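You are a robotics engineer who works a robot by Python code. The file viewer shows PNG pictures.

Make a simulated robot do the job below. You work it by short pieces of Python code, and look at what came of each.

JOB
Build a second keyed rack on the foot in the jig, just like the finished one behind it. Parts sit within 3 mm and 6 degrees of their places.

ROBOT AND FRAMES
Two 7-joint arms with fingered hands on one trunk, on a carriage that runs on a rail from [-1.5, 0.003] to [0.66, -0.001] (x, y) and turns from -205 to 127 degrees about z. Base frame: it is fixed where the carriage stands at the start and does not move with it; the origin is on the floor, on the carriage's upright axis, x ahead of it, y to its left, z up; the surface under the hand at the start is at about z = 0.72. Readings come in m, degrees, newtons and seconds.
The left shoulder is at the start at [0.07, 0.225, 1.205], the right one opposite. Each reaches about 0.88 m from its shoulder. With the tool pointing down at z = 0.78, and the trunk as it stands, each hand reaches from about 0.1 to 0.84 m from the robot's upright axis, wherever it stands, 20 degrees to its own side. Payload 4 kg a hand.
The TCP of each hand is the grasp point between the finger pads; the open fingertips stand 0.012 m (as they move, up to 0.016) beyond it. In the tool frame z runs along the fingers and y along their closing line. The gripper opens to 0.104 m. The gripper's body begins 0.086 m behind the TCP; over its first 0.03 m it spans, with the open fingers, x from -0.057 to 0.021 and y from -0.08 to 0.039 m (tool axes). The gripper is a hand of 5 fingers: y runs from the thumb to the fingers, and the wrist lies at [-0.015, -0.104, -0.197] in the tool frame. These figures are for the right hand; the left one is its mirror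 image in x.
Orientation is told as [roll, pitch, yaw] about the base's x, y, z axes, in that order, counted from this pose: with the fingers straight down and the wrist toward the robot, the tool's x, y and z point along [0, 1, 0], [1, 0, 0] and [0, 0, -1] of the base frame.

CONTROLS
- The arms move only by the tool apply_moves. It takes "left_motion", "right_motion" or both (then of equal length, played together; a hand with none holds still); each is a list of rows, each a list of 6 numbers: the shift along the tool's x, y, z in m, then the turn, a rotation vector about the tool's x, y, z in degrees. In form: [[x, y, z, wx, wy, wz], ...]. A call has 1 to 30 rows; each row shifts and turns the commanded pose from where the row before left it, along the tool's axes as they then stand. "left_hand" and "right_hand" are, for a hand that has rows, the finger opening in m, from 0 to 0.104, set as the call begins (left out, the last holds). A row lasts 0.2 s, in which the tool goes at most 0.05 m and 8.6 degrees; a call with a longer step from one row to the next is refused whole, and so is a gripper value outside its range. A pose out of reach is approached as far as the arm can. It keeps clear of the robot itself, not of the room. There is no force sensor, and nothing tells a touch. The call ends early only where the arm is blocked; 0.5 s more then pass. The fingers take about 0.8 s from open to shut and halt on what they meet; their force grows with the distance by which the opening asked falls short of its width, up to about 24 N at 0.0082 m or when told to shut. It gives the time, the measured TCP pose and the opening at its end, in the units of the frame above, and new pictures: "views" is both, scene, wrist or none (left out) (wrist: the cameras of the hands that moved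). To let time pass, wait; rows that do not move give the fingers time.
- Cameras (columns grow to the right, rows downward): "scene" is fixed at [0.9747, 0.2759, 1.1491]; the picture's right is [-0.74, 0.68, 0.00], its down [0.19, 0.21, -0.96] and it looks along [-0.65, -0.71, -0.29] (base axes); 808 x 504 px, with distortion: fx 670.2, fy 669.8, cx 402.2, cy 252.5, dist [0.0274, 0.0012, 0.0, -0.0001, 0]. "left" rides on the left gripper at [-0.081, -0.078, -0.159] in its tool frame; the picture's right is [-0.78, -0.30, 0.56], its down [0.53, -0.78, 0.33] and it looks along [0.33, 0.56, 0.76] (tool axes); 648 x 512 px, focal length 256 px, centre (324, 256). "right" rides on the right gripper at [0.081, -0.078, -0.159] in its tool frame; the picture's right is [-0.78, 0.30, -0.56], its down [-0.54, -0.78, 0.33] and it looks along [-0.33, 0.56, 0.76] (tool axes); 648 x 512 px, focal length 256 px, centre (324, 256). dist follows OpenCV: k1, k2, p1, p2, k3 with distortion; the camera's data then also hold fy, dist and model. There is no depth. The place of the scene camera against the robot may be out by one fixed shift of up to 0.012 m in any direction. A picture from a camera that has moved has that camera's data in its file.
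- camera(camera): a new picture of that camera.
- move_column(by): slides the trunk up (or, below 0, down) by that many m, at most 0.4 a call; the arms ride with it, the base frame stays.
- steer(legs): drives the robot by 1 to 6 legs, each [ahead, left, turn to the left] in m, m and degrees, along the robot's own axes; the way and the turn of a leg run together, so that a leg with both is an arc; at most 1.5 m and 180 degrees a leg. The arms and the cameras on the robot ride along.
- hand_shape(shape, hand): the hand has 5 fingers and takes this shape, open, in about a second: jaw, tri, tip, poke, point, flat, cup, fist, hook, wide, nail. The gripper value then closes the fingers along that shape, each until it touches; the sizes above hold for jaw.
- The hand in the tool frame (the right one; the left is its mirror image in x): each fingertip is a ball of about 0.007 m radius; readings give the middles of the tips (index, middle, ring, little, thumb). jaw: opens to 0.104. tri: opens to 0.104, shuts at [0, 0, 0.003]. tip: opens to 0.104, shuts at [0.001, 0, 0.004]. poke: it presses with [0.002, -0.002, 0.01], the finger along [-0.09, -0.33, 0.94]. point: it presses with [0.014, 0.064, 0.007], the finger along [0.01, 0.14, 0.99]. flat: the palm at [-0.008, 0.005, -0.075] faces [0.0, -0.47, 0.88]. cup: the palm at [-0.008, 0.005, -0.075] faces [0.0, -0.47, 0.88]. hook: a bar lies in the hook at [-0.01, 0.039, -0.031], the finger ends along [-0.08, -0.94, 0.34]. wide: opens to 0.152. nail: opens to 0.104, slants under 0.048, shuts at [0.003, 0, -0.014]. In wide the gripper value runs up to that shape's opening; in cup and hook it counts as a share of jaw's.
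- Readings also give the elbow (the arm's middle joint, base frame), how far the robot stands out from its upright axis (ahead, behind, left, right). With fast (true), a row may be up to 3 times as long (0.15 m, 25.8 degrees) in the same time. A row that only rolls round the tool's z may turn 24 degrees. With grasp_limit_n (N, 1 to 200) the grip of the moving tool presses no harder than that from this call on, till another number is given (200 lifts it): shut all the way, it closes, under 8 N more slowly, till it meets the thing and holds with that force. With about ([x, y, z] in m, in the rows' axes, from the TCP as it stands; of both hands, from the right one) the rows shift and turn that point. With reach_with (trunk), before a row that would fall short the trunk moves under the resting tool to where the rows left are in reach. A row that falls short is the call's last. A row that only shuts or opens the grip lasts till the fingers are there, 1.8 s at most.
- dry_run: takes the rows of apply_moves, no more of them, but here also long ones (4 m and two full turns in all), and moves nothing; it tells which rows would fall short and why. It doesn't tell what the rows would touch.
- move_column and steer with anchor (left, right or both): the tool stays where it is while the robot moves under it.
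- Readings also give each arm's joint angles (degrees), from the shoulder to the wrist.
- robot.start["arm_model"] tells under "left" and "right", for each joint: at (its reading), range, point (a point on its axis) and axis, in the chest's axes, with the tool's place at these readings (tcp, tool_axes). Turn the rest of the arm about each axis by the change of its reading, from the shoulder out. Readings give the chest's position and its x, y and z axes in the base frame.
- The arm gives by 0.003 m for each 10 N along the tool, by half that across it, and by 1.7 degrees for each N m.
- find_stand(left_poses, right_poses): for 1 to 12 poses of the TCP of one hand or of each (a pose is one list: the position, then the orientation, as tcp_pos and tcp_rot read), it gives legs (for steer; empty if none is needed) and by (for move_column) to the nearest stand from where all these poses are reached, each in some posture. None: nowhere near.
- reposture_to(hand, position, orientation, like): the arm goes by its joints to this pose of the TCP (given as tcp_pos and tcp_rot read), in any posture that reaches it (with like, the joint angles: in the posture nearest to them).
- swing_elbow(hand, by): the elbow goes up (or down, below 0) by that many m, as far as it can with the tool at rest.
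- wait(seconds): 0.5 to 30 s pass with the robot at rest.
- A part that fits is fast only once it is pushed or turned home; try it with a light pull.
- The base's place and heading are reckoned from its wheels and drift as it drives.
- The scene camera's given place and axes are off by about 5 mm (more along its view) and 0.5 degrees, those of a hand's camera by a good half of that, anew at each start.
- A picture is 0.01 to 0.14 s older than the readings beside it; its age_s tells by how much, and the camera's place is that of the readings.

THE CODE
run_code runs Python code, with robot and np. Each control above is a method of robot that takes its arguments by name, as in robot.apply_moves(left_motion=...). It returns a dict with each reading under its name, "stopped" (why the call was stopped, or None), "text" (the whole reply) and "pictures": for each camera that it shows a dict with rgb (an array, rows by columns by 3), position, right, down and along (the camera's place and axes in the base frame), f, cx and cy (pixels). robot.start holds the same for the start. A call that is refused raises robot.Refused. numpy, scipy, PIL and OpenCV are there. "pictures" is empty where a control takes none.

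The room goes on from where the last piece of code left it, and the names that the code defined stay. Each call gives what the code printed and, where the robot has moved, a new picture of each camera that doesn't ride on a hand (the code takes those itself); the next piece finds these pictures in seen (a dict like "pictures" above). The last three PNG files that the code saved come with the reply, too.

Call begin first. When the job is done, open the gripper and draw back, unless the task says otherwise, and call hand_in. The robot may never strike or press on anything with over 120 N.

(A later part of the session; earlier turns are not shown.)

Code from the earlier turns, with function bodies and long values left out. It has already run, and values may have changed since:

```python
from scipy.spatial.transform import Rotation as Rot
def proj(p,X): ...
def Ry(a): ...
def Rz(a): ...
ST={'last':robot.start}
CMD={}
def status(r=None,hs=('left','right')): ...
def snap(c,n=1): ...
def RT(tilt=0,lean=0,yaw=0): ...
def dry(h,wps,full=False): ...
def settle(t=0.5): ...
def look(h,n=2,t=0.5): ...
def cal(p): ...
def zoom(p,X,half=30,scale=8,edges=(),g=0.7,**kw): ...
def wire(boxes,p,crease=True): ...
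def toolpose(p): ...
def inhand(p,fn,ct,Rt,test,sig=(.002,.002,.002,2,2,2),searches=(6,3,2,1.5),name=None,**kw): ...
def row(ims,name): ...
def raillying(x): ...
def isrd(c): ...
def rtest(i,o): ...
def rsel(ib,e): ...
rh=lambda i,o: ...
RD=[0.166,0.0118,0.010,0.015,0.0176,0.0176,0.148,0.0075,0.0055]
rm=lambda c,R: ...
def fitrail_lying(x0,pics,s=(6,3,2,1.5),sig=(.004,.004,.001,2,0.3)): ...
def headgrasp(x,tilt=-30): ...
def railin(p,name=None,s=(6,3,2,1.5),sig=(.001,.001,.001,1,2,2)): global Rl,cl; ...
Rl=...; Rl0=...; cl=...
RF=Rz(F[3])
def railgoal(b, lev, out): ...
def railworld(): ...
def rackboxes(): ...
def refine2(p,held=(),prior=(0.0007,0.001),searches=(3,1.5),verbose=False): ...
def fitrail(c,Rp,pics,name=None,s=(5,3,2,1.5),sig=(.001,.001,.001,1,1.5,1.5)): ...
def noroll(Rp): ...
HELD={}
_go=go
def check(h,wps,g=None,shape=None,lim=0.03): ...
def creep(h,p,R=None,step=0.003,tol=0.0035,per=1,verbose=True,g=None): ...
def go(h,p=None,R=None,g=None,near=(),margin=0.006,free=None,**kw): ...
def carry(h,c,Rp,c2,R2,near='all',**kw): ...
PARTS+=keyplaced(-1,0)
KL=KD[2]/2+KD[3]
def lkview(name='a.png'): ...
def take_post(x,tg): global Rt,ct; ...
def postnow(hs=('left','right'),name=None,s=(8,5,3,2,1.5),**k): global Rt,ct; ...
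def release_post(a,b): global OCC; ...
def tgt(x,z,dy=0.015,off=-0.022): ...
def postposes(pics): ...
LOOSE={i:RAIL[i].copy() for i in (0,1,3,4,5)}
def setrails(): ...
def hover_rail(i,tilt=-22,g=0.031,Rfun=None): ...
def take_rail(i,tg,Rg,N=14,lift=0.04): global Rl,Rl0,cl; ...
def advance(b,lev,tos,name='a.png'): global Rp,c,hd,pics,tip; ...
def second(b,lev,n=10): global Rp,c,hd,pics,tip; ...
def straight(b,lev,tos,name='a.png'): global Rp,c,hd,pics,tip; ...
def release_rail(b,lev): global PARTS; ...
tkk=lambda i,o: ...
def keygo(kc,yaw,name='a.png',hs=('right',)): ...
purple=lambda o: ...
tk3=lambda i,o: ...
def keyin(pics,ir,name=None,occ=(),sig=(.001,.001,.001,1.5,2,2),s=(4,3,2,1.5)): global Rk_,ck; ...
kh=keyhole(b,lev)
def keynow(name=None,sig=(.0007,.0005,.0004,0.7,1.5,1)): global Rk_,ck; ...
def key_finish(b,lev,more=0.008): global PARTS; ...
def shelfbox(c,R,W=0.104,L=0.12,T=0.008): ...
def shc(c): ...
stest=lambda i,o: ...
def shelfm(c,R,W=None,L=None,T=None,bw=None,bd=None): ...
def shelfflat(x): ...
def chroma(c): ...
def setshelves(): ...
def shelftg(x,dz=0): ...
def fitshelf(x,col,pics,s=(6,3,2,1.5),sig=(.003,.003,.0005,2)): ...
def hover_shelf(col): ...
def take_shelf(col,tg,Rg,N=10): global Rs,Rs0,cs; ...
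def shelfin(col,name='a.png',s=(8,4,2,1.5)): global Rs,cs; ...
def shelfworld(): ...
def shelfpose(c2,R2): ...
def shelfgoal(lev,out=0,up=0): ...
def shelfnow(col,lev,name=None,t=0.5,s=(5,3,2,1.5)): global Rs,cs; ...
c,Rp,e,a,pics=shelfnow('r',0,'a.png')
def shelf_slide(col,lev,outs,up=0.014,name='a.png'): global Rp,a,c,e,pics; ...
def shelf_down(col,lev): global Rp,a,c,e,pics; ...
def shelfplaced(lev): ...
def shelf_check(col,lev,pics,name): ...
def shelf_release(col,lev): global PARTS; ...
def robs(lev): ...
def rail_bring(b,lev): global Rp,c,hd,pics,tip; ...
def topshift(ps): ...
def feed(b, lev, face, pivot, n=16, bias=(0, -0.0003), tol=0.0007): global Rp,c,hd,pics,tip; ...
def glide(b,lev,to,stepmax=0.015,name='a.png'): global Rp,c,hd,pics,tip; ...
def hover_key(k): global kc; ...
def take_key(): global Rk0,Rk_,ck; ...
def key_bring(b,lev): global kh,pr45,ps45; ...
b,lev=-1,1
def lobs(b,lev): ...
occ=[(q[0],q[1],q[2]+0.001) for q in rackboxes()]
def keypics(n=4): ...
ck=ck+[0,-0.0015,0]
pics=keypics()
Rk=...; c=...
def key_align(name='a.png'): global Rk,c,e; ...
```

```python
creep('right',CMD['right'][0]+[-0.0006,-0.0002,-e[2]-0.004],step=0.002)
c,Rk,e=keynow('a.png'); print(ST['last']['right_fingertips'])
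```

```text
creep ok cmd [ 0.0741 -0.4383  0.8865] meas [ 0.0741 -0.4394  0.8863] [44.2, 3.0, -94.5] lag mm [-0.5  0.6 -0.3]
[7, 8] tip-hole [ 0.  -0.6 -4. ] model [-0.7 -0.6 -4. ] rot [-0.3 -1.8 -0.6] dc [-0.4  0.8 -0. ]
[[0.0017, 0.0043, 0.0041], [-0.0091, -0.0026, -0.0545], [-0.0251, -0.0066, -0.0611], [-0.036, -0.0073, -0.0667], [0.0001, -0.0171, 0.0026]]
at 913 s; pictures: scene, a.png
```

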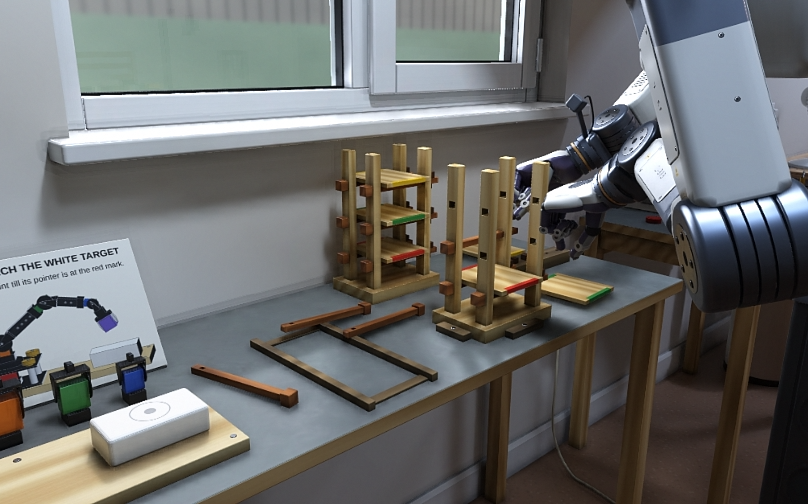

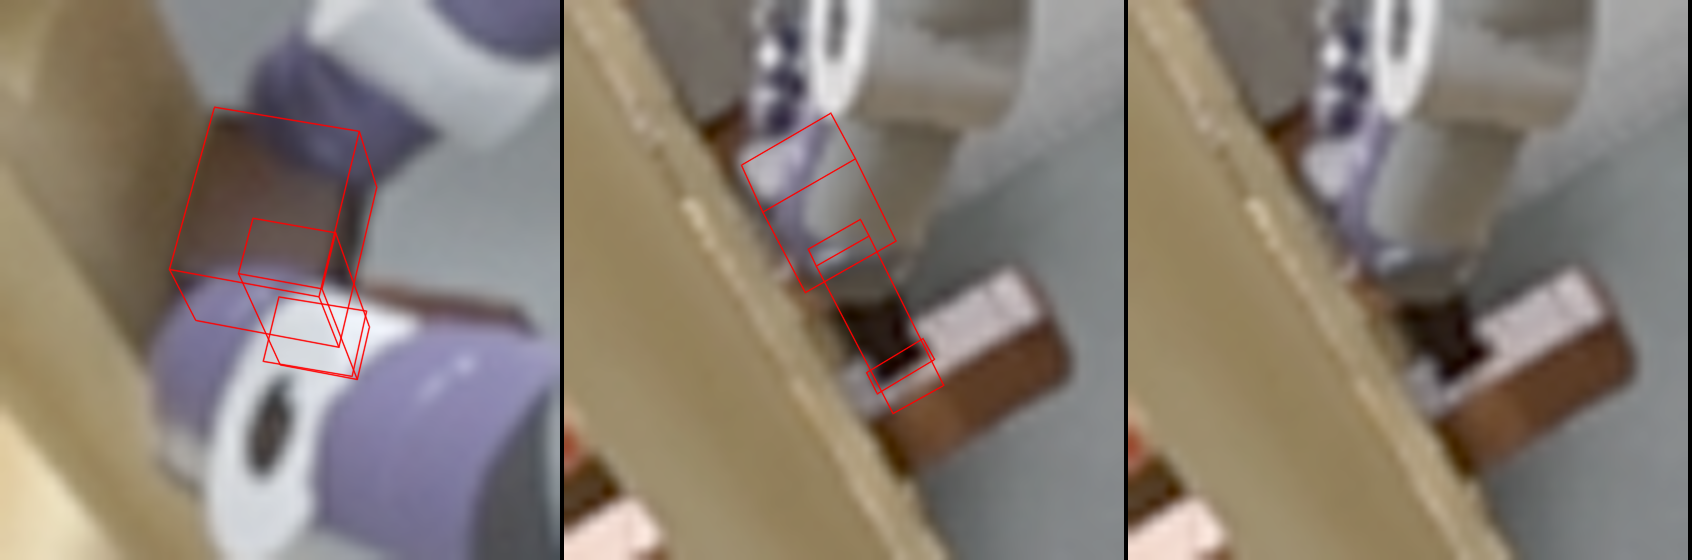

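```python
key_finish(b,lev); print(topshift(snap('scene',2)))
```

```text
creep ok cmd [ 0.0748 -0.4383  0.8785] meas [ 0.0749 -0.4387  0.8781] [44.1, 3.2, -94.6] lag mm [ 0.2  0.4  0.8  0.6 -0.5]
[12, 5] tip-hole [  0.4  -0.6 -11.4] model [ -0.6  -0.6 -11.5] rot [-0.2 -1.  -0.9] dc [ 0.4  0.4 -0.4]
(-0.21, 84)
at 919 s; pictures: scene, b.png, a.png
```

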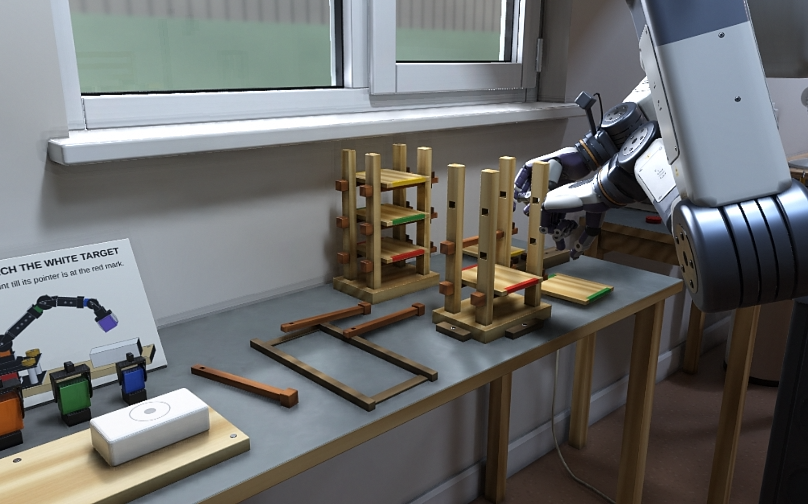

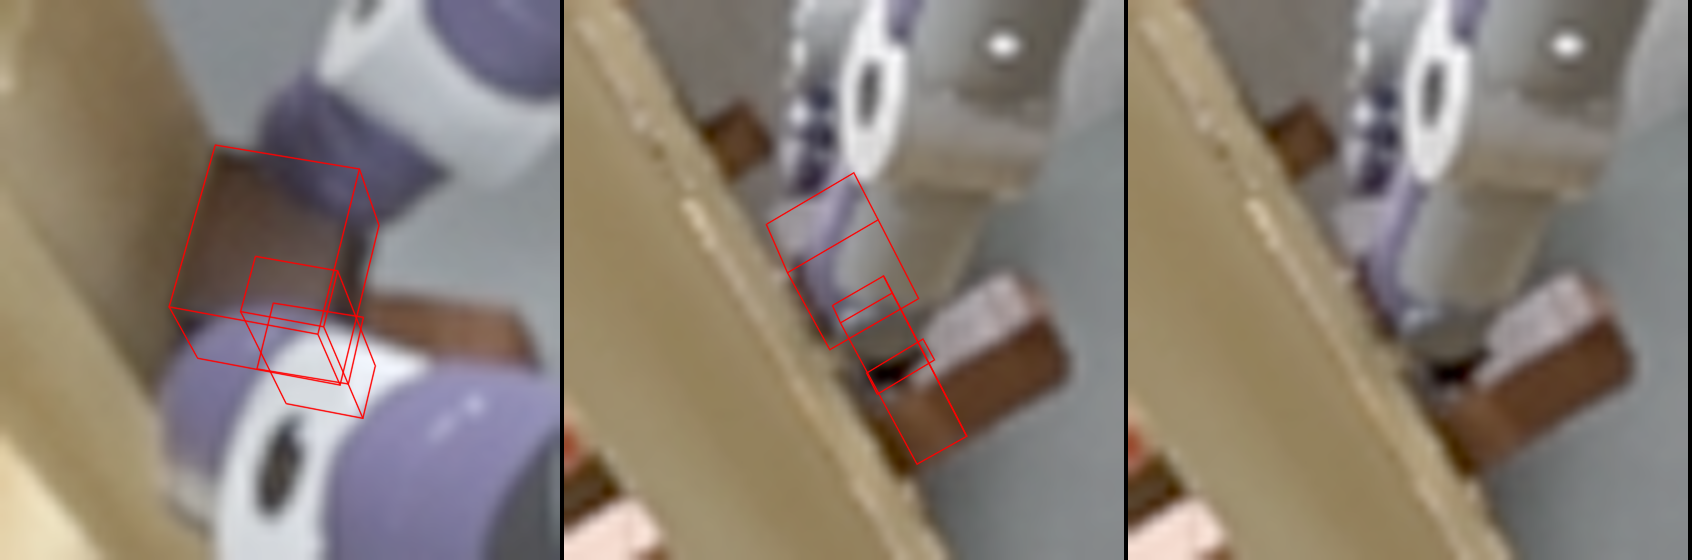

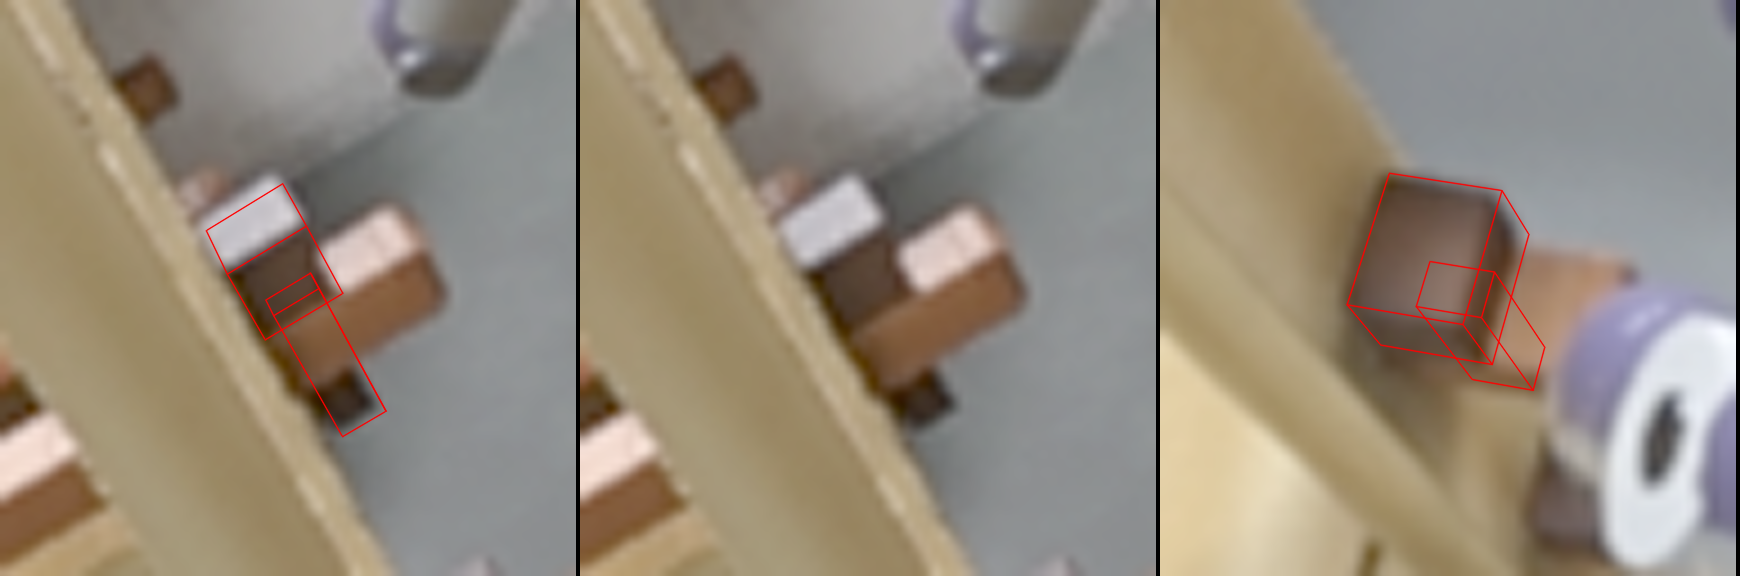

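```python
go('right',CMD['right'][0]+[-0.04,0,0.01],quiet=True); go('right',(0.0,-0.42,0.90),RT(30),g=0.012,quiet=True)
go('left',(0.38,-0.27,0.888),RT(-20),quiet=True); go('left',(0.52,-0.34,0.84),RT(-15,0,50),quiet=True)
go('right',(0.0,-0.295,0.88),RT(25),quiet=True)
b,lev=1,1; go('right',*robs(lev),quiet=True)
def hg5(x):
    tg,Rg=headgrasp(x,-22); return tg+[0,0,0.0015],Rg
tg,Rg=hg5(LOOSE[5]); wl=[(tg+[0,0,0.07],Rg),(tg,Rg)]; check('left',wl,g=0.028); r=dry('left',wl)
if 'every row' in r['text']: tg,Rg,good=hover_rail(5,g=0.028,Rfun=hg5); print(good); status(hs=('left',))
```

```text
[ 0.57  -0.386  0.804] {}
[ 0.57  -0.386  0.734] {'table': (np.float64(4.0), 1.0, 0), 'rails': (np.float64(4.7), 0.91, 20), 'tray': (np.float64(18.6), 1.0, 21)}
every row is in reach
fit [  0.5721  -0.3961   0.7291 105.7973  -1.4282   0.166    0.0118   0.01     0.015    0.0176   0.0176   0.148    0.0075   0.0055] 
  sd [0.0002 0.0003 0.0004 0.0813 0.1807 0.     0.     0.     0.     0.     0.     0.     0.     0.    ] n [158] med 0.05
fit [  0.5717  -0.3964   0.729  105.7378  -1.393    0.166    0.0118   0.01     0.015    0.0176   0.0176   0.148    0.0075   0.0055] 
  sd [0.0002 0.0002 0.0003 0.0752 0.1529 0.     0.     0.     0.     0.     0.     0.     0.     0.    ] n [188] med 0.06
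cam-cmd [-0.6  0.6  0.5]
[ 0.57  -0.388  0.734] {'table': (np.float64(3.4), 1.0, 0), 'rails': (np.float64(3.4), 1.0, 20), 'tray': (np.float64(19.2), 1.0, 21)}
every row is in reach
True
left [0.5683, -0.3858, 0.759] [-20.6, -0.3, 15.6] w 0.0259 J [-13.3, 13.7, -1.6, 100.1, -28.9, -84.0, 120.8] el [0.4661, -0.0169, 0.9792]
t 932.0 base [0.166, -0.0007, -90.4] chest [0.1612, 0.0007, 1.3045] stopped None
at 932 s; pictures: scene, a.png
```

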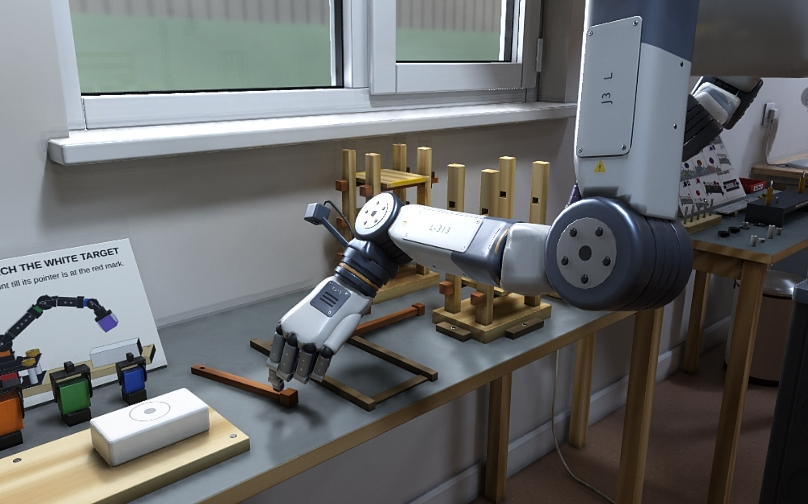

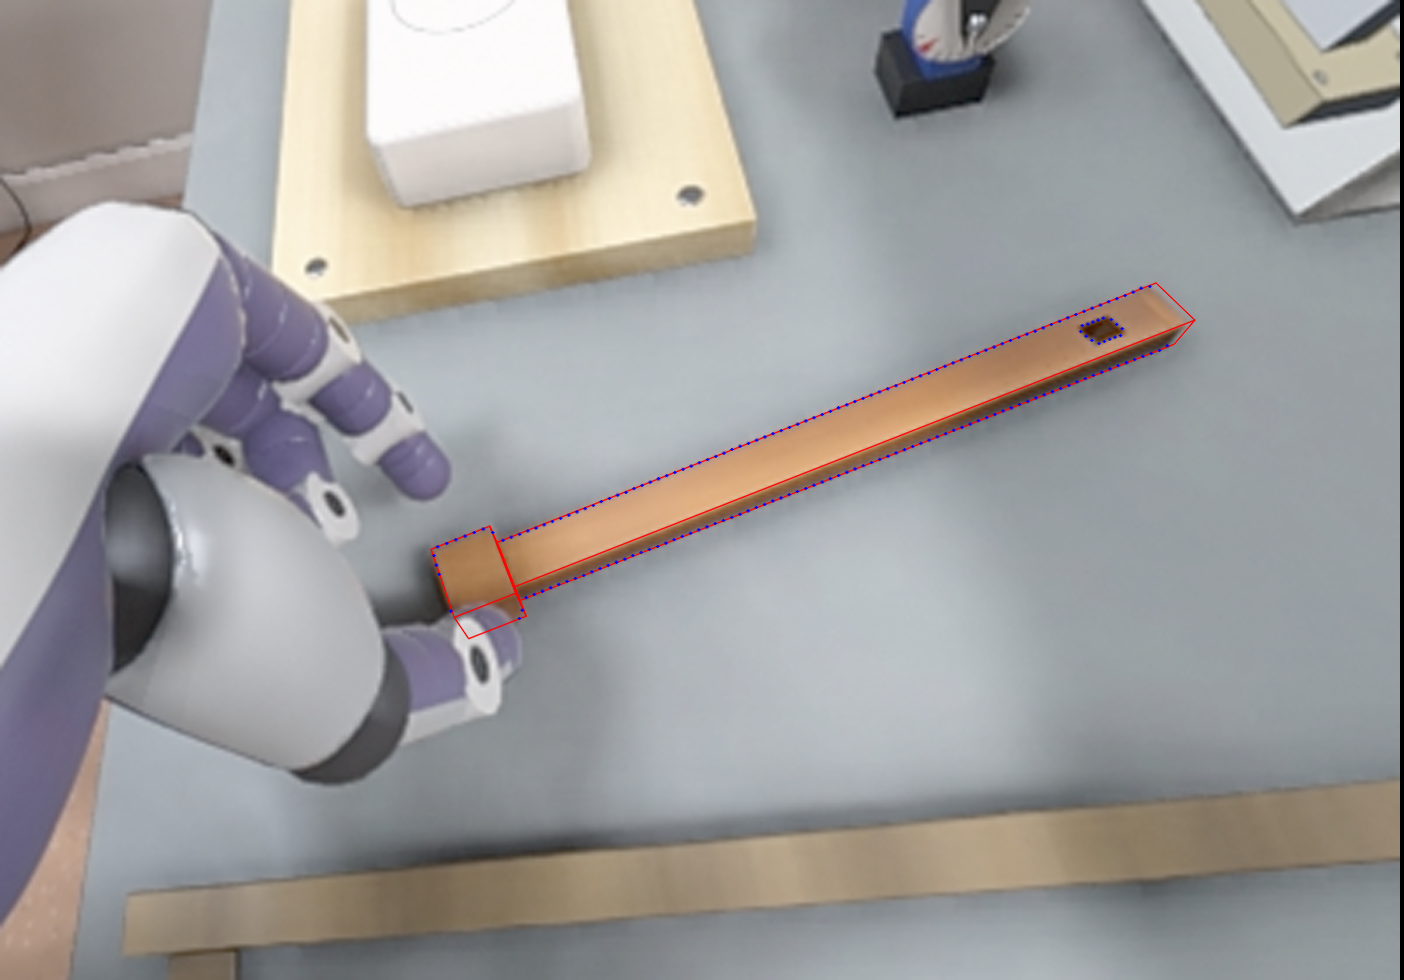

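```python
ok=take_rail(5,tg,Rg); print(ok)
if ok:
    c,Rp=railworld(); carry('left',c,Rp,np.array([0.55,-0.38,0.83]),Rz(50),near=(),step=0.025,astep=5,quiet=True)
    c,Rp=railworld(); carry('left',c,Rp,np.array([0.52,-0.37,0.85]),Rz(0),near=(),step=0.025,astep=5,quiet=True)
    p=cal(look('left')); railin(p,'b.png',s=(12,6,3,2,1.5))
    ok=rail_bring(b,lev); status(hs=('left',))
```

```text
creep ok cmd [ 0.5696 -0.3878  0.7338] meas [ 0.5692 -0.3892  0.7344] [-20.6, -0.2, 15.6] lag mm [ 0.7  0.8 -0.1  1.2  1.4  2.3  0.6]
left at [ 0.5692 -0.3891  0.7344] [-20.6, -0.2, 15.6] err mm [-0.4 -1.3  0.6] deg [ 0.1 -0.2 -0.1] w 0.0139
[[-0.0034, 0.0136, 0.0044], [0.0085, -0.0029, -0.0566], [0.0251, -0.0061, -0.0653], [0.0358, -0.0061, -0.0691], [-0.0003, -0.0131, 0.0012]]
fit [  0.5718  -0.3978   0.729  100.9366  -1.4877   0.166    0.0118   0.01     0.015    0.0176   0.0176   0.148    0.0075   0.0055] 
  sd [0.0002 0.0002 0.0003 0.0869 0.179  0.     0.     0.     0.     0.     0.     0.     0.     0.    ] n [211] med 0.07
in hand [-7.4 -0.3  8.3]
left at [ 0.569  -0.3874  0.7766] [-20.6, -0.2, 15.6] err mm [-0.6  0.4  2.8] deg [ 0.1 -0.2 -0.1] w 0.0138
in hand [-7.9  0.2  9.1] [ 0.59 -0.69  3.64] w 0.0138
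True
in hand [-6.8  0.8  9.7] [-0.98 -1.83 11.72] w 0.0131
[ 0.425 -0.367  0.861] {}
[ 0.25  -0.367  0.861] {'rack': (np.float64(8.9), 1.0, 0), 'rail': (np.float64(21.9), 1.0, 2)}
every row is in reach
in hand [-7.2 -1.2 10.6] [-0.92  0.85 11.66] w 0.0141
[35, 0, 39] tip [ 19.2 -10.6 -20.6] head [183.4   0.3   1.8] rot [-0.1 -7.7  3.8]
left [0.4249, -0.3688, 0.8625] [-20.9, 0.7, -97.0] w 0.0141 J [-4.9, 76.0, -42.1, 121.1, 23.3, -23.0, 68.2] el [0.7093, -0.0839, 1.2087]
t 949.7 base [0.166, -0.0007, -90.4] chest [0.1623, 0.0006, 1.307] stopped None
at 950 s; pictures: scene, b.png, a.png
```

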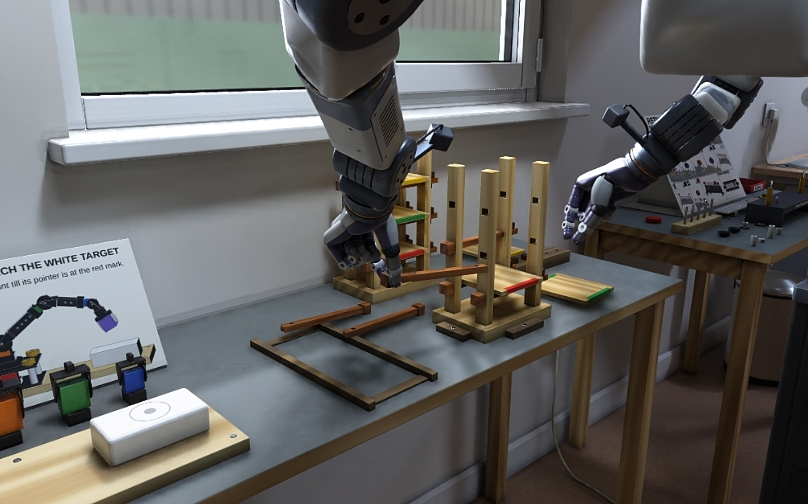

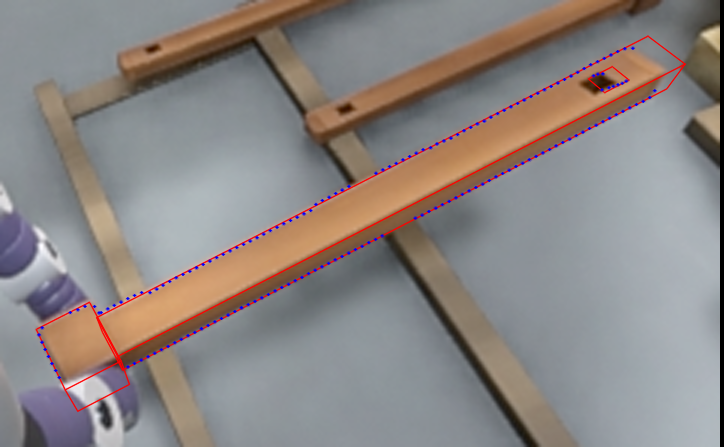

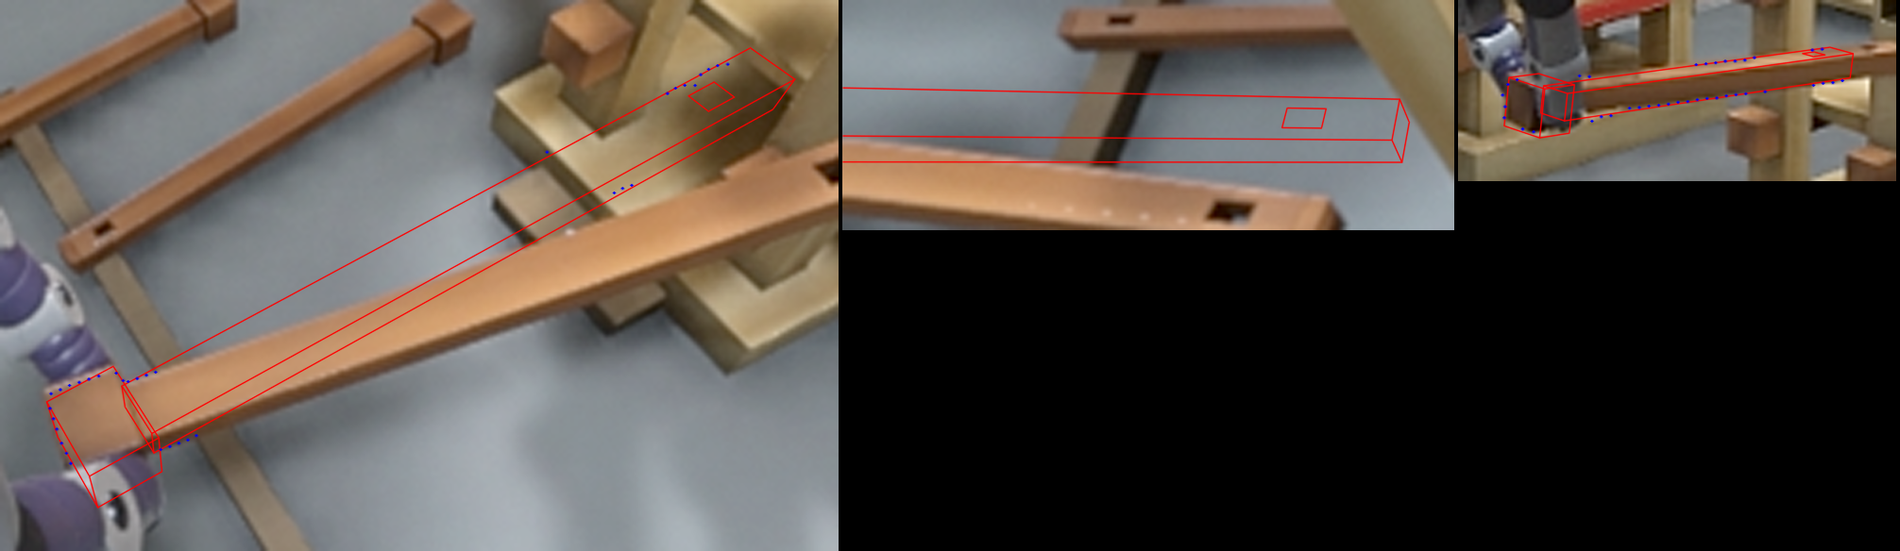

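```python
_go('left',CMD['left'][0]+[0.05,0,0],step=0.015,quiet=True); settle()
def railfind(name='a.png',hs=('left','right','scene')):
    global cl,Rl
    pics=[cal(snap(h,1)) for h in hs]; t,R=toolpose(pics[0]); best=None; c0=t+R@np.array([-0.007,-0.001,0.007]); 
    hw=rackboxes()+list(PARTS)
    def score(c,Rp):
        s=0
        for p in pics:
            X=np.array([c-Rp[:,0]*d for d in np.linspace(0.015,0.16,30)]); uv=proj(p,X); H,W=p['rgb'].shape[:2]
            ok=(uv[:,0]>1)&(uv[:,0]<W-2)&(uv[:,1]>1)&(uv[:,1]<H-2)
            if ok.any():
                col=p['rgb'][uv[ok,1].round().astype(int),uv[ok,0].round().astype(int)].astype(float); s+=np.sum([isrd(q) for q in col])
        return s
    R0=R@Rl0; S_=[(score(c0,Rz(a)@R0@Ry(b_)),a,b_) for a in np.arange(-16,17,2.) for b_ in np.arange(-20,9,2.)]
    m_=max(s[0] for s in S_); a,b_=np.mean([s[1:] for s in S_ if s[0]>=m_-1],0)
    c,Rp,n=fitrail(c0,Rz(a)@R0@Ry(b_),pics,name,s=(8,5,3,2,1.5),sig=(.002,.002,.002,2,3,3))
    cl,Rl=R.T@(c-t),R.T@Rp; print(m_,a,b_,n,'in hand',np.round(cl*1000,1),np.round(Rot.from_matrix(Rl0.T@Rl).as_rotvec(degrees=True),1),'world rot',np.round(Rot.from_matrix(Rp).as_rotvec(degrees=True),1),ST['last']['left_fingertips'])
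    return c,Rp
c,Rp=railfind()
```

```text
68 5.142857142857143 -6.0 [177, 58, 43] in hand [-7.7 -0.7  9.3] [-1.2 -3.1  3.4] world rot [-0.7 -3.9 -8.4] [[-0.003, 0.0124, 0.0035], [0.0086, -0.0028, -0.059], [0.0248, -0.0047, -0.0654], [0.0372, -0.0061, -0.0715], [-0.0022, -0.0152, 0.0028]]
at 951 s; pictures: scene, a.png
```

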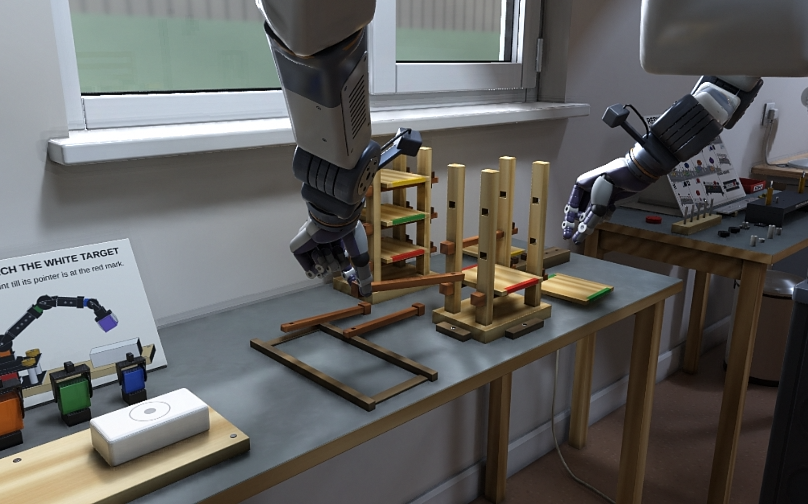

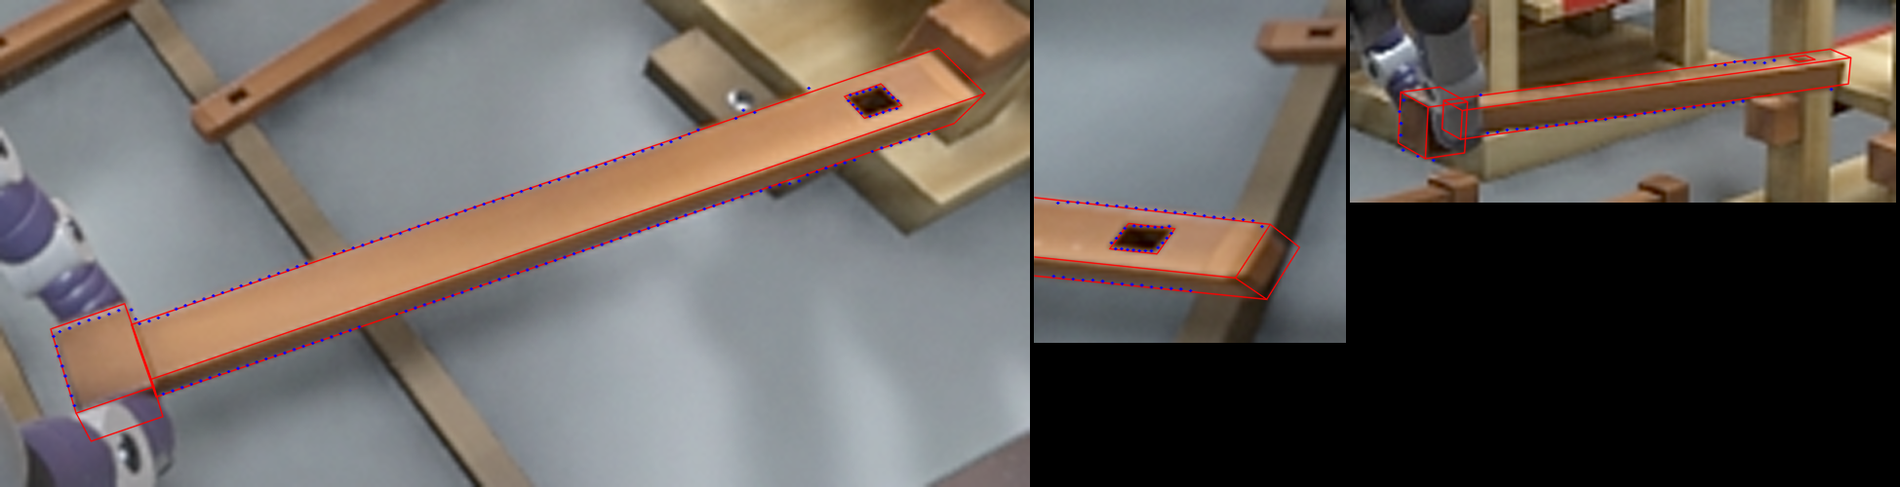

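```python
TR=np.array([0.522,-0.372,0.737])
def lay_rail(c,Rp,T=TR,yaw=1.0):
    carry('left',c,Rp,T+[0,0,0.035],Rz(yaw),near=(),step=0.02,astep=4,quiet=True); settle(); c,Rp=railfind(None,('left','scene'))
    carry('left',c,Rp,T+[0,0,0.006],Rz(yaw),step=0.008,astep=3,quiet=True); c,Rp=railfind('b.png',('left','scene'))
    p0=CMD['left'][0]; creep('left',p0+[0,0,T[2]-c[2]+0.0003],step=0.003,tol=0.003)
    _go('left',g=0.028,hold=4,quiet=True); HELD['left']=None
    _go('left',CMD['left'][0]+[0,0,0.03],step=0.01,quiet=True)
    yw=np.degrees(np.arctan2(Rp[1,0],Rp[0,0])); p=cal(look('left'))
    x,pts=fitrail_lying([c[0],c[1],T[2],yw,0.2],[p],s=(12,8,4,2,1.5),sig=(.004,.004,.0005,4,0.2))
    row([zoom(p,x[:3]-Rz(x[3])[:,0]*0.05,(200,140),3.5,wire(raillying(x)[0],p),pts=pts[0],g=0.6)],'a.png'); return x,len(pts[0])
x,n=lay_rail(c,Rp); LOOSE[5]=x; setrails()
```

```text
59 12.2 -5.6 [163, 65] in hand [-8.1 -0.9  6.6] [-0.6 -5.6 11.1] world rot [ 0.9 -2.7  8.7] [[-0.0004, 0.0126, 0.0033], [0.0086, -0.0028, -0.059], [0.0248, -0.0047, -0.0654], [0.0372, -0.0061, -0.0715], [-0.0025, -0.0141, 0.0033]]
60 6.5 -6.5 [165, 76] in hand [-8.  -1.7  6.2] [ 0.3 -5.9  5.2] world rot [ 0.6 -0.6 -5.2] [[-0.0004, 0.0126, 0.0033], [0.0086, -0.0028, -0.059], [0.0248, -0.0047, -0.0654], [0.0372, -0.0061, -0.0715], [-0.0016, -0.0142, 0.0028]]
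creep ok cmd [ 0.5317 -0.3752  0.7409] meas [ 0.531  -0.3764  0.7411] [-27.5, 0.1, -95.1] lag mm [-1.1  0.2]
fit [ 0.521  -0.3742  0.737  -4.7381  0.2148  0.166   0.0118  0.01    0.015   0.0176  0.0176  0.148   0.0075  0.0055] 
  sd [0.0002 0.0002 0.0004 0.0795 0.1543 0.     0.     0.     0.     0.     0.     0.     0.     0.    ] n [162] med 0.07
at 959 s; pictures: scene, b.png, a.png
```

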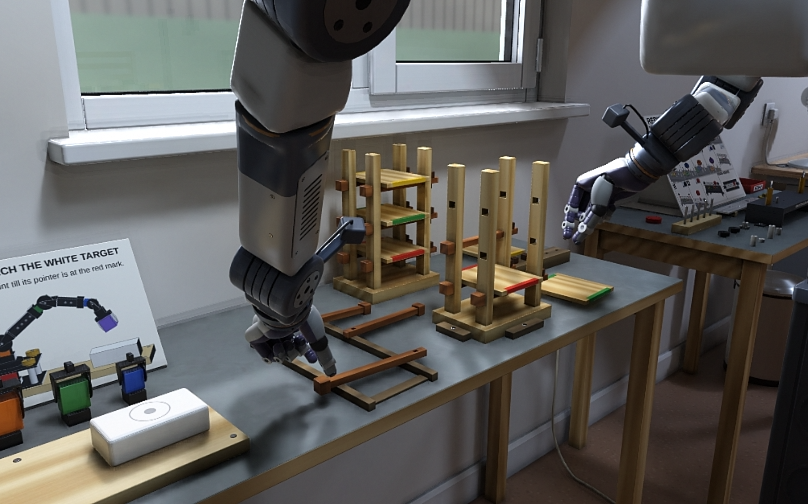

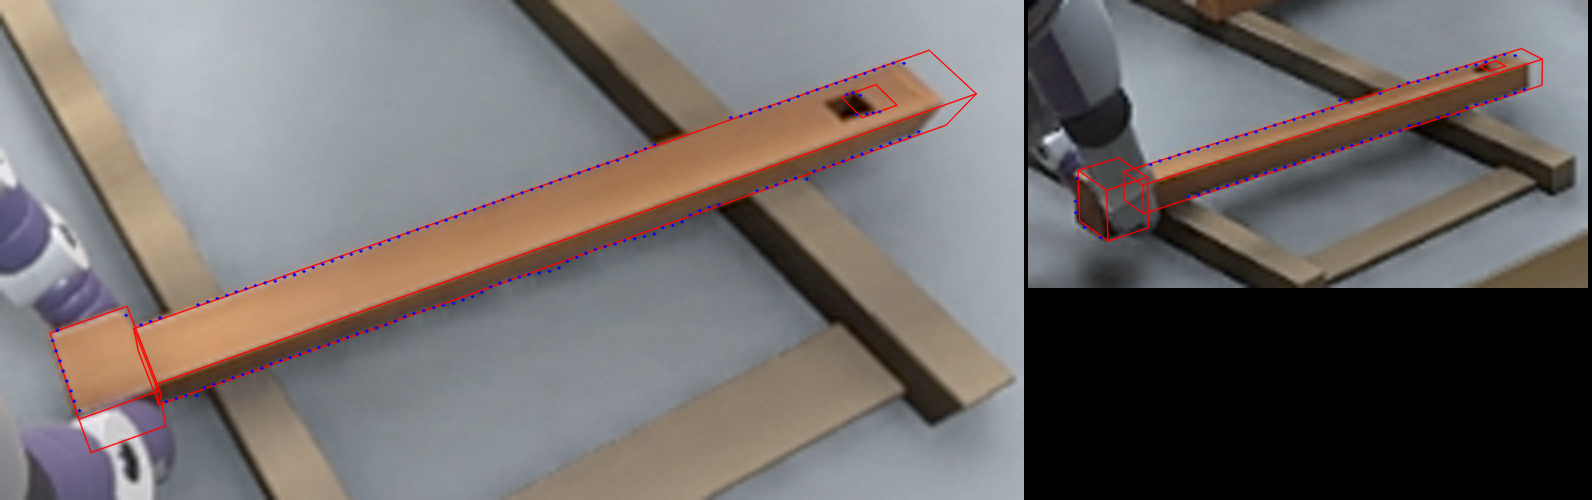

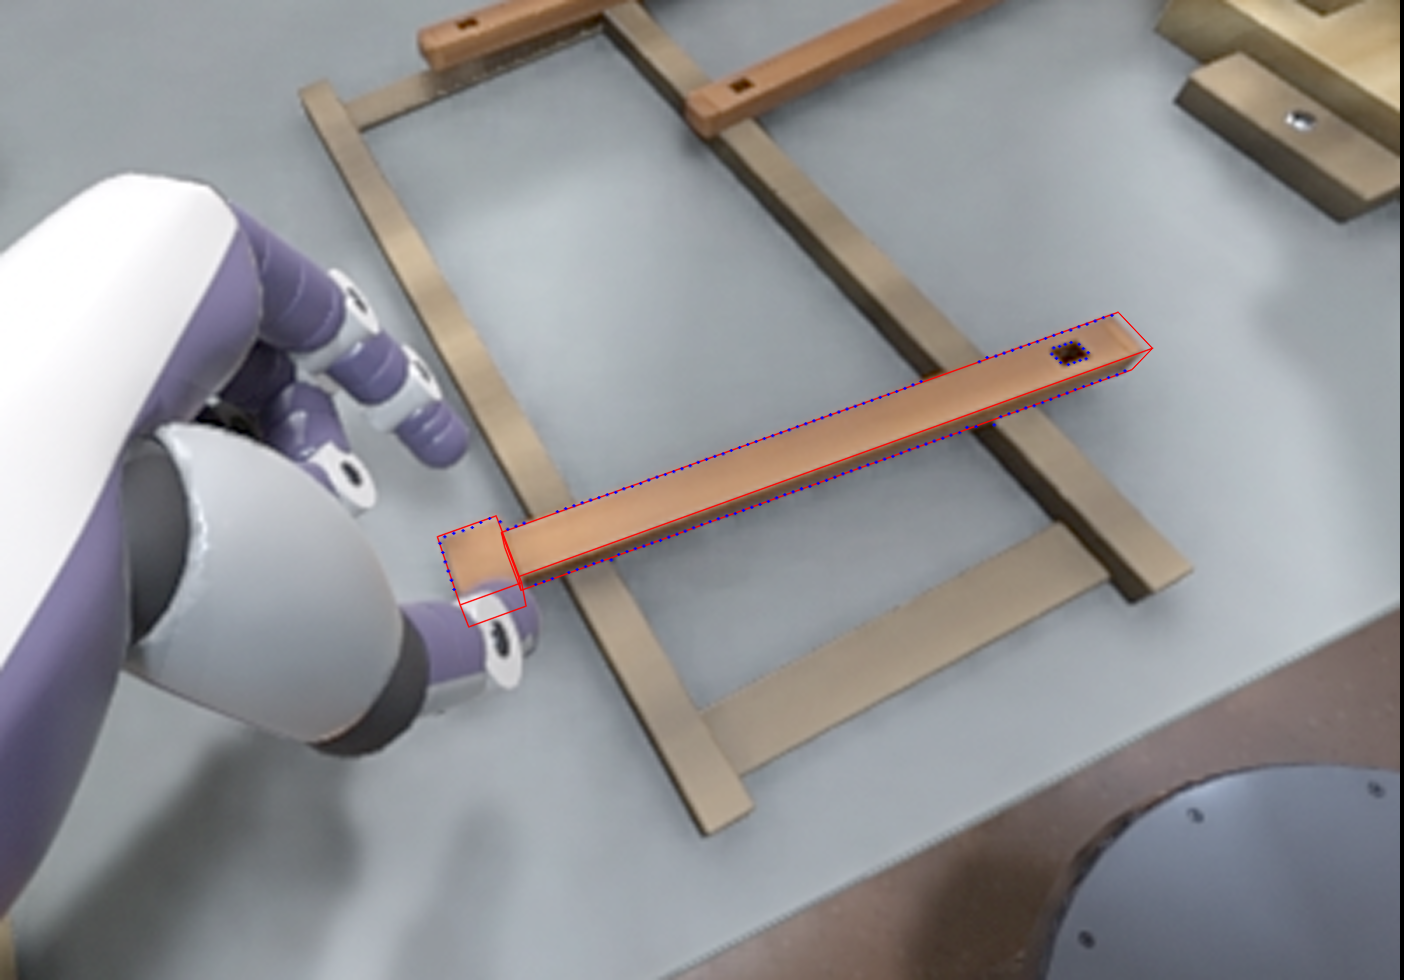

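```python
tg,Rg,good=hover_rail(5,g=0.028); print(good)
if good: ok=take_rail(5,tg,Rg); print(ok)
if good and ok: ok=rail_bring(b,lev); print(ST['last']['left_fingertips'])
```

```text
fit [ 0.5213 -0.374   0.7369 -4.7947  0.1718  0.166   0.0118  0.01    0.015   0.0176  0.0176  0.148   0.0075  0.0055] 
  sd [0.0003 0.0002 0.0004 0.0812 0.1801 0.     0.     0.     0.     0.     0.     0.     0.     0.    ] n [150] med 0.06
fit [ 0.5213 -0.3741  0.7367 -4.6739  0.1008  0.166   0.0118  0.01    0.015   0.0176  0.0176  0.148   0.0075  0.0055] 
  sd [0.0002 0.0002 0.0003 0.0767 0.1502 0.     0.     0.     0.     0.     0.     0.     0.     0.    ] n [183] med 0.12
cam-cmd [-0.3  0.2 -0.5]
[ 0.531 -0.375  0.74 ] {'table': (np.float64(9.9), 1.0, 0), 'rails': (np.float64(4.0), 0.67, 20), 'tray': (np.float64(4.1), 1.0, 0)}
every row is in reach
True
creep ok cmd [ 0.5308 -0.3749  0.7402] meas [ 0.53   -0.3752  0.7408] [-22.3, -0.2, -94.8] lag mm [ 0.5 -0.6  0.2 -0.3  0.1  0.6]
left at [ 0.5301 -0.3752  0.7409] [-22.3, -0.2, -94.8] err mm [-0.7 -0.3  0.7] deg [-0.2  0.2 -0.1] w 0.014
[[-0.0021, 0.0117, 0.0033], [0.0079, -0.0031, -0.0584], [0.0241, -0.0057, -0.0644], [0.0365, -0.0067, -0.0698], [-0.0007, -0.0149, 0.0033]]
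fit [ 0.5201 -0.3727  0.7369 -5.8923  0.1224  0.166   0.0118  0.01    0.015   0.0176  0.0176  0.148   0.0075  0.0055] 
  sd [0.0001 0.0002 0.0003 0.085  0.1664 0.     0.     0.     0.     0.     0.     0.     0.     0.    ] n [202] med 0.12
in hand [-8.2 -0.9  7.1]
left at [ 0.5322 -0.3747  0.7821] [-22.2, -0.2, -94.8] err mm [1.4 0.2 1.9] deg [-0.2  0.1 -0.1] w 0.014
in hand [-7.1 -0.5  7.1] [-0.81 -2.05  2.1 ] w 0.0136
True
[ 0.424 -0.367  0.858] {}
[ 0.249 -0.367  0.858] {'rack': (np.float64(9.7), 1.0, 0), 'rail': (np.float64(21.2), 1.0, 2)}
every row is in reach
in hand [-7.3 -0.4  6.9] [-0.59 -2.51  2.41] w 0.0136
[136, 114, 31] tip [19.8  4.2 -1.5] head [185.8   0.4   0.4] rot [ 0.3 -0.7 -1.3]
[[-0.0012, 0.0119, 0.0036], [0.0072, -0.0026, -0.0584], [0.0253, -0.0042, -0.0655], [0.0373, -0.0052, -0.0695], [-0.0006, -0.0155, 0.002]]
at 974 s; pictures: scene, a.png
```

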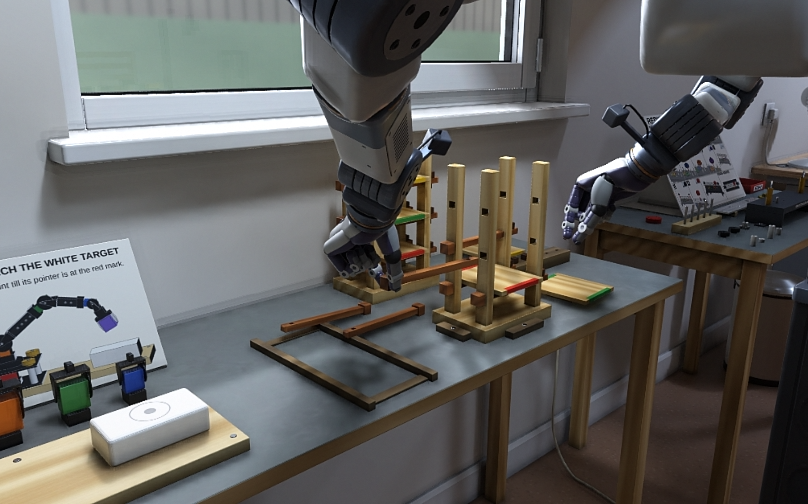

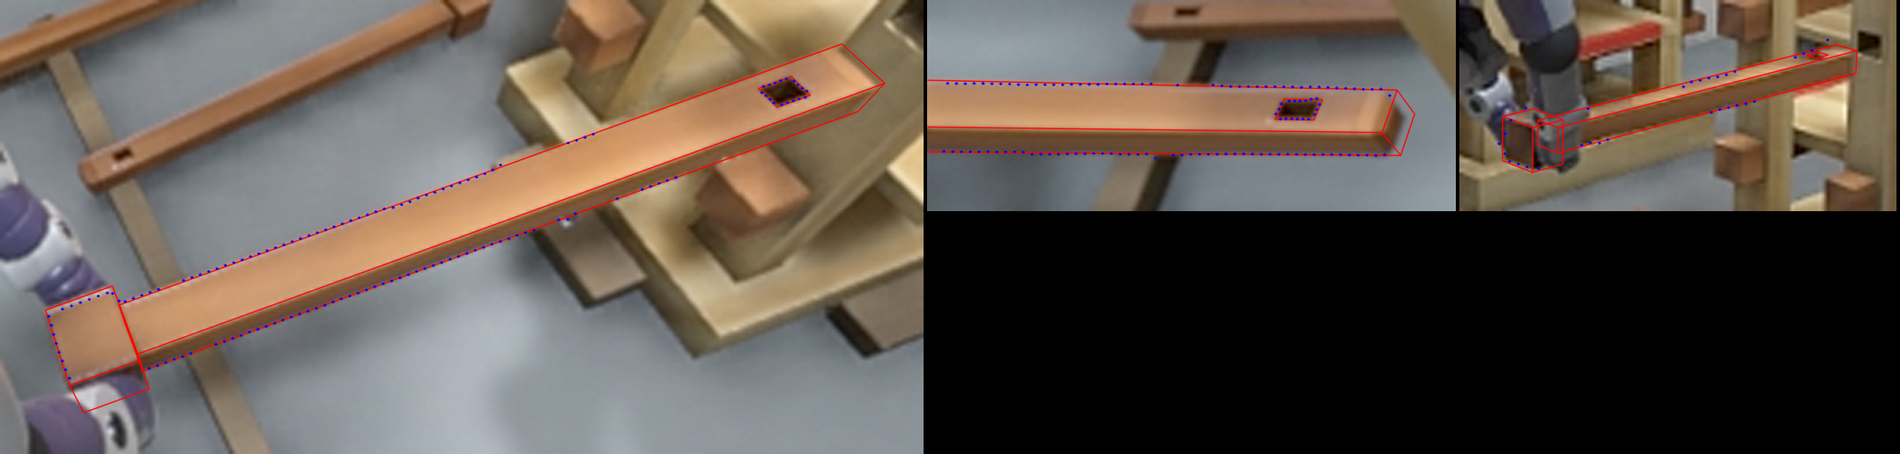

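```python
_fitrail0=fitrail
class Lost(Exception): pass
def railnow(b,lev,name=None,hs=('left','right'),t=0):
    global cl,Rl
    if t: settle(t)
    raw=[snap(h,1) for h in hs]+[snap('scene',1)]
    p=cal(raw[0]); tt,R=toolpose(p)
    occ=[(q[0],q[1],q[2]+0.002) for q in rackboxes()]+list(PARTS)
    a,B=inhand(p,rm,cl,Rl,rtest,sig=(.0003,.0005,.0003,0.1,0.7,3),searches=(12,6,3),sel=rsel,htest=rh,ming=4,verbose=False,occ=[(q[0],q[1],q[2]+0.002) for q in rackboxes()])
    hb=rm(tt+R@a,R@B)[0]; pics=[refine2(r_,hb) for r_ in raw]; tt,R=toolpose(pics[0])
    c,Rp,n=fitrail(tt+R@a,R@B,pics,name,sig=(.001,.001,.001,0.3,1.5,1.5))
    g=railgoal(b,lev,0); tip=RF.T@(c-RD[0]*Rp[:,0]-g); hd=RF.T@(c-g)
    print(n,'tip',np.round(tip*1000,1),'head',np.round(hd*1000,1),'rot',np.round(Rot.from_matrix(Rp@RF.T).as_rotvec(degrees=True),1))
    if tip[0]>-0.128 and (n[0]<60 or n[1]+n[2]<25): raise Lost(str(n))
    cl,Rl=R.T@(c-tt),R.T@Rp
    return c,Rp,tip,hd,pics
TS0=topshift(snap('scene',4))[0]; print(TS0)
carry('left',c,Rp,railgoal(b,lev,RD[0]+0.007),noroll(Rp),quiet=True,step=0.01); c,Rp,tip,hd,pics=railnow(b,lev)
ok=feed(b,lev,0,False); print(ok,topshift(pics[2]),TS0)
row([zoom(q,railgoal(b,lev,0),24,12,g=0.6) for q in pics],'b.png')
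```

```text
-0.28
[125, 120, 20] tip [7.7 1.6 0.4] head [173.7   1.5   0.4] rot [ 0. -0. -0.]
[123, 121, 26] tip [0.4 0.9 0.3] head [166.4   0.8   0.3] rot [ 0. -0. -0.]
[123, 120, 24] tip [0.  0.8 0.1] head [166.    1.1   0.6] rot [-0.  -0.2  0.1]
[117, 120, 20] tip [ 0.4 -0.1 -1.3] head [166.4  -0.2  -0.1] rot [-0.1 -0.4 -0. ]
[124, 121, 20] tip [ 0.2 -0.3 -0.8] head [166.2  -1.4  -0.7] rot [ 0.  -0.1 -0.4]
[126, 119, 21] tip [-2.2 -0.3  0.7] head [163.7  -1.5  -0. ] rot [ 0.1  0.3 -0.4]
[129, 117, 24] tip [-2.5 -0.4 -0.1] head [163.5  -0.4   0. ] rot [ 0. -0. -0.]
[122, 116, 25] tip [-4.9 -0.6 -1. ] head [161.1   0.4   0.2] rot [ 0.1 -0.4  0.3]
True (-0.27, 81) -0.28
at 978 s; pictures: scene, b.png
```

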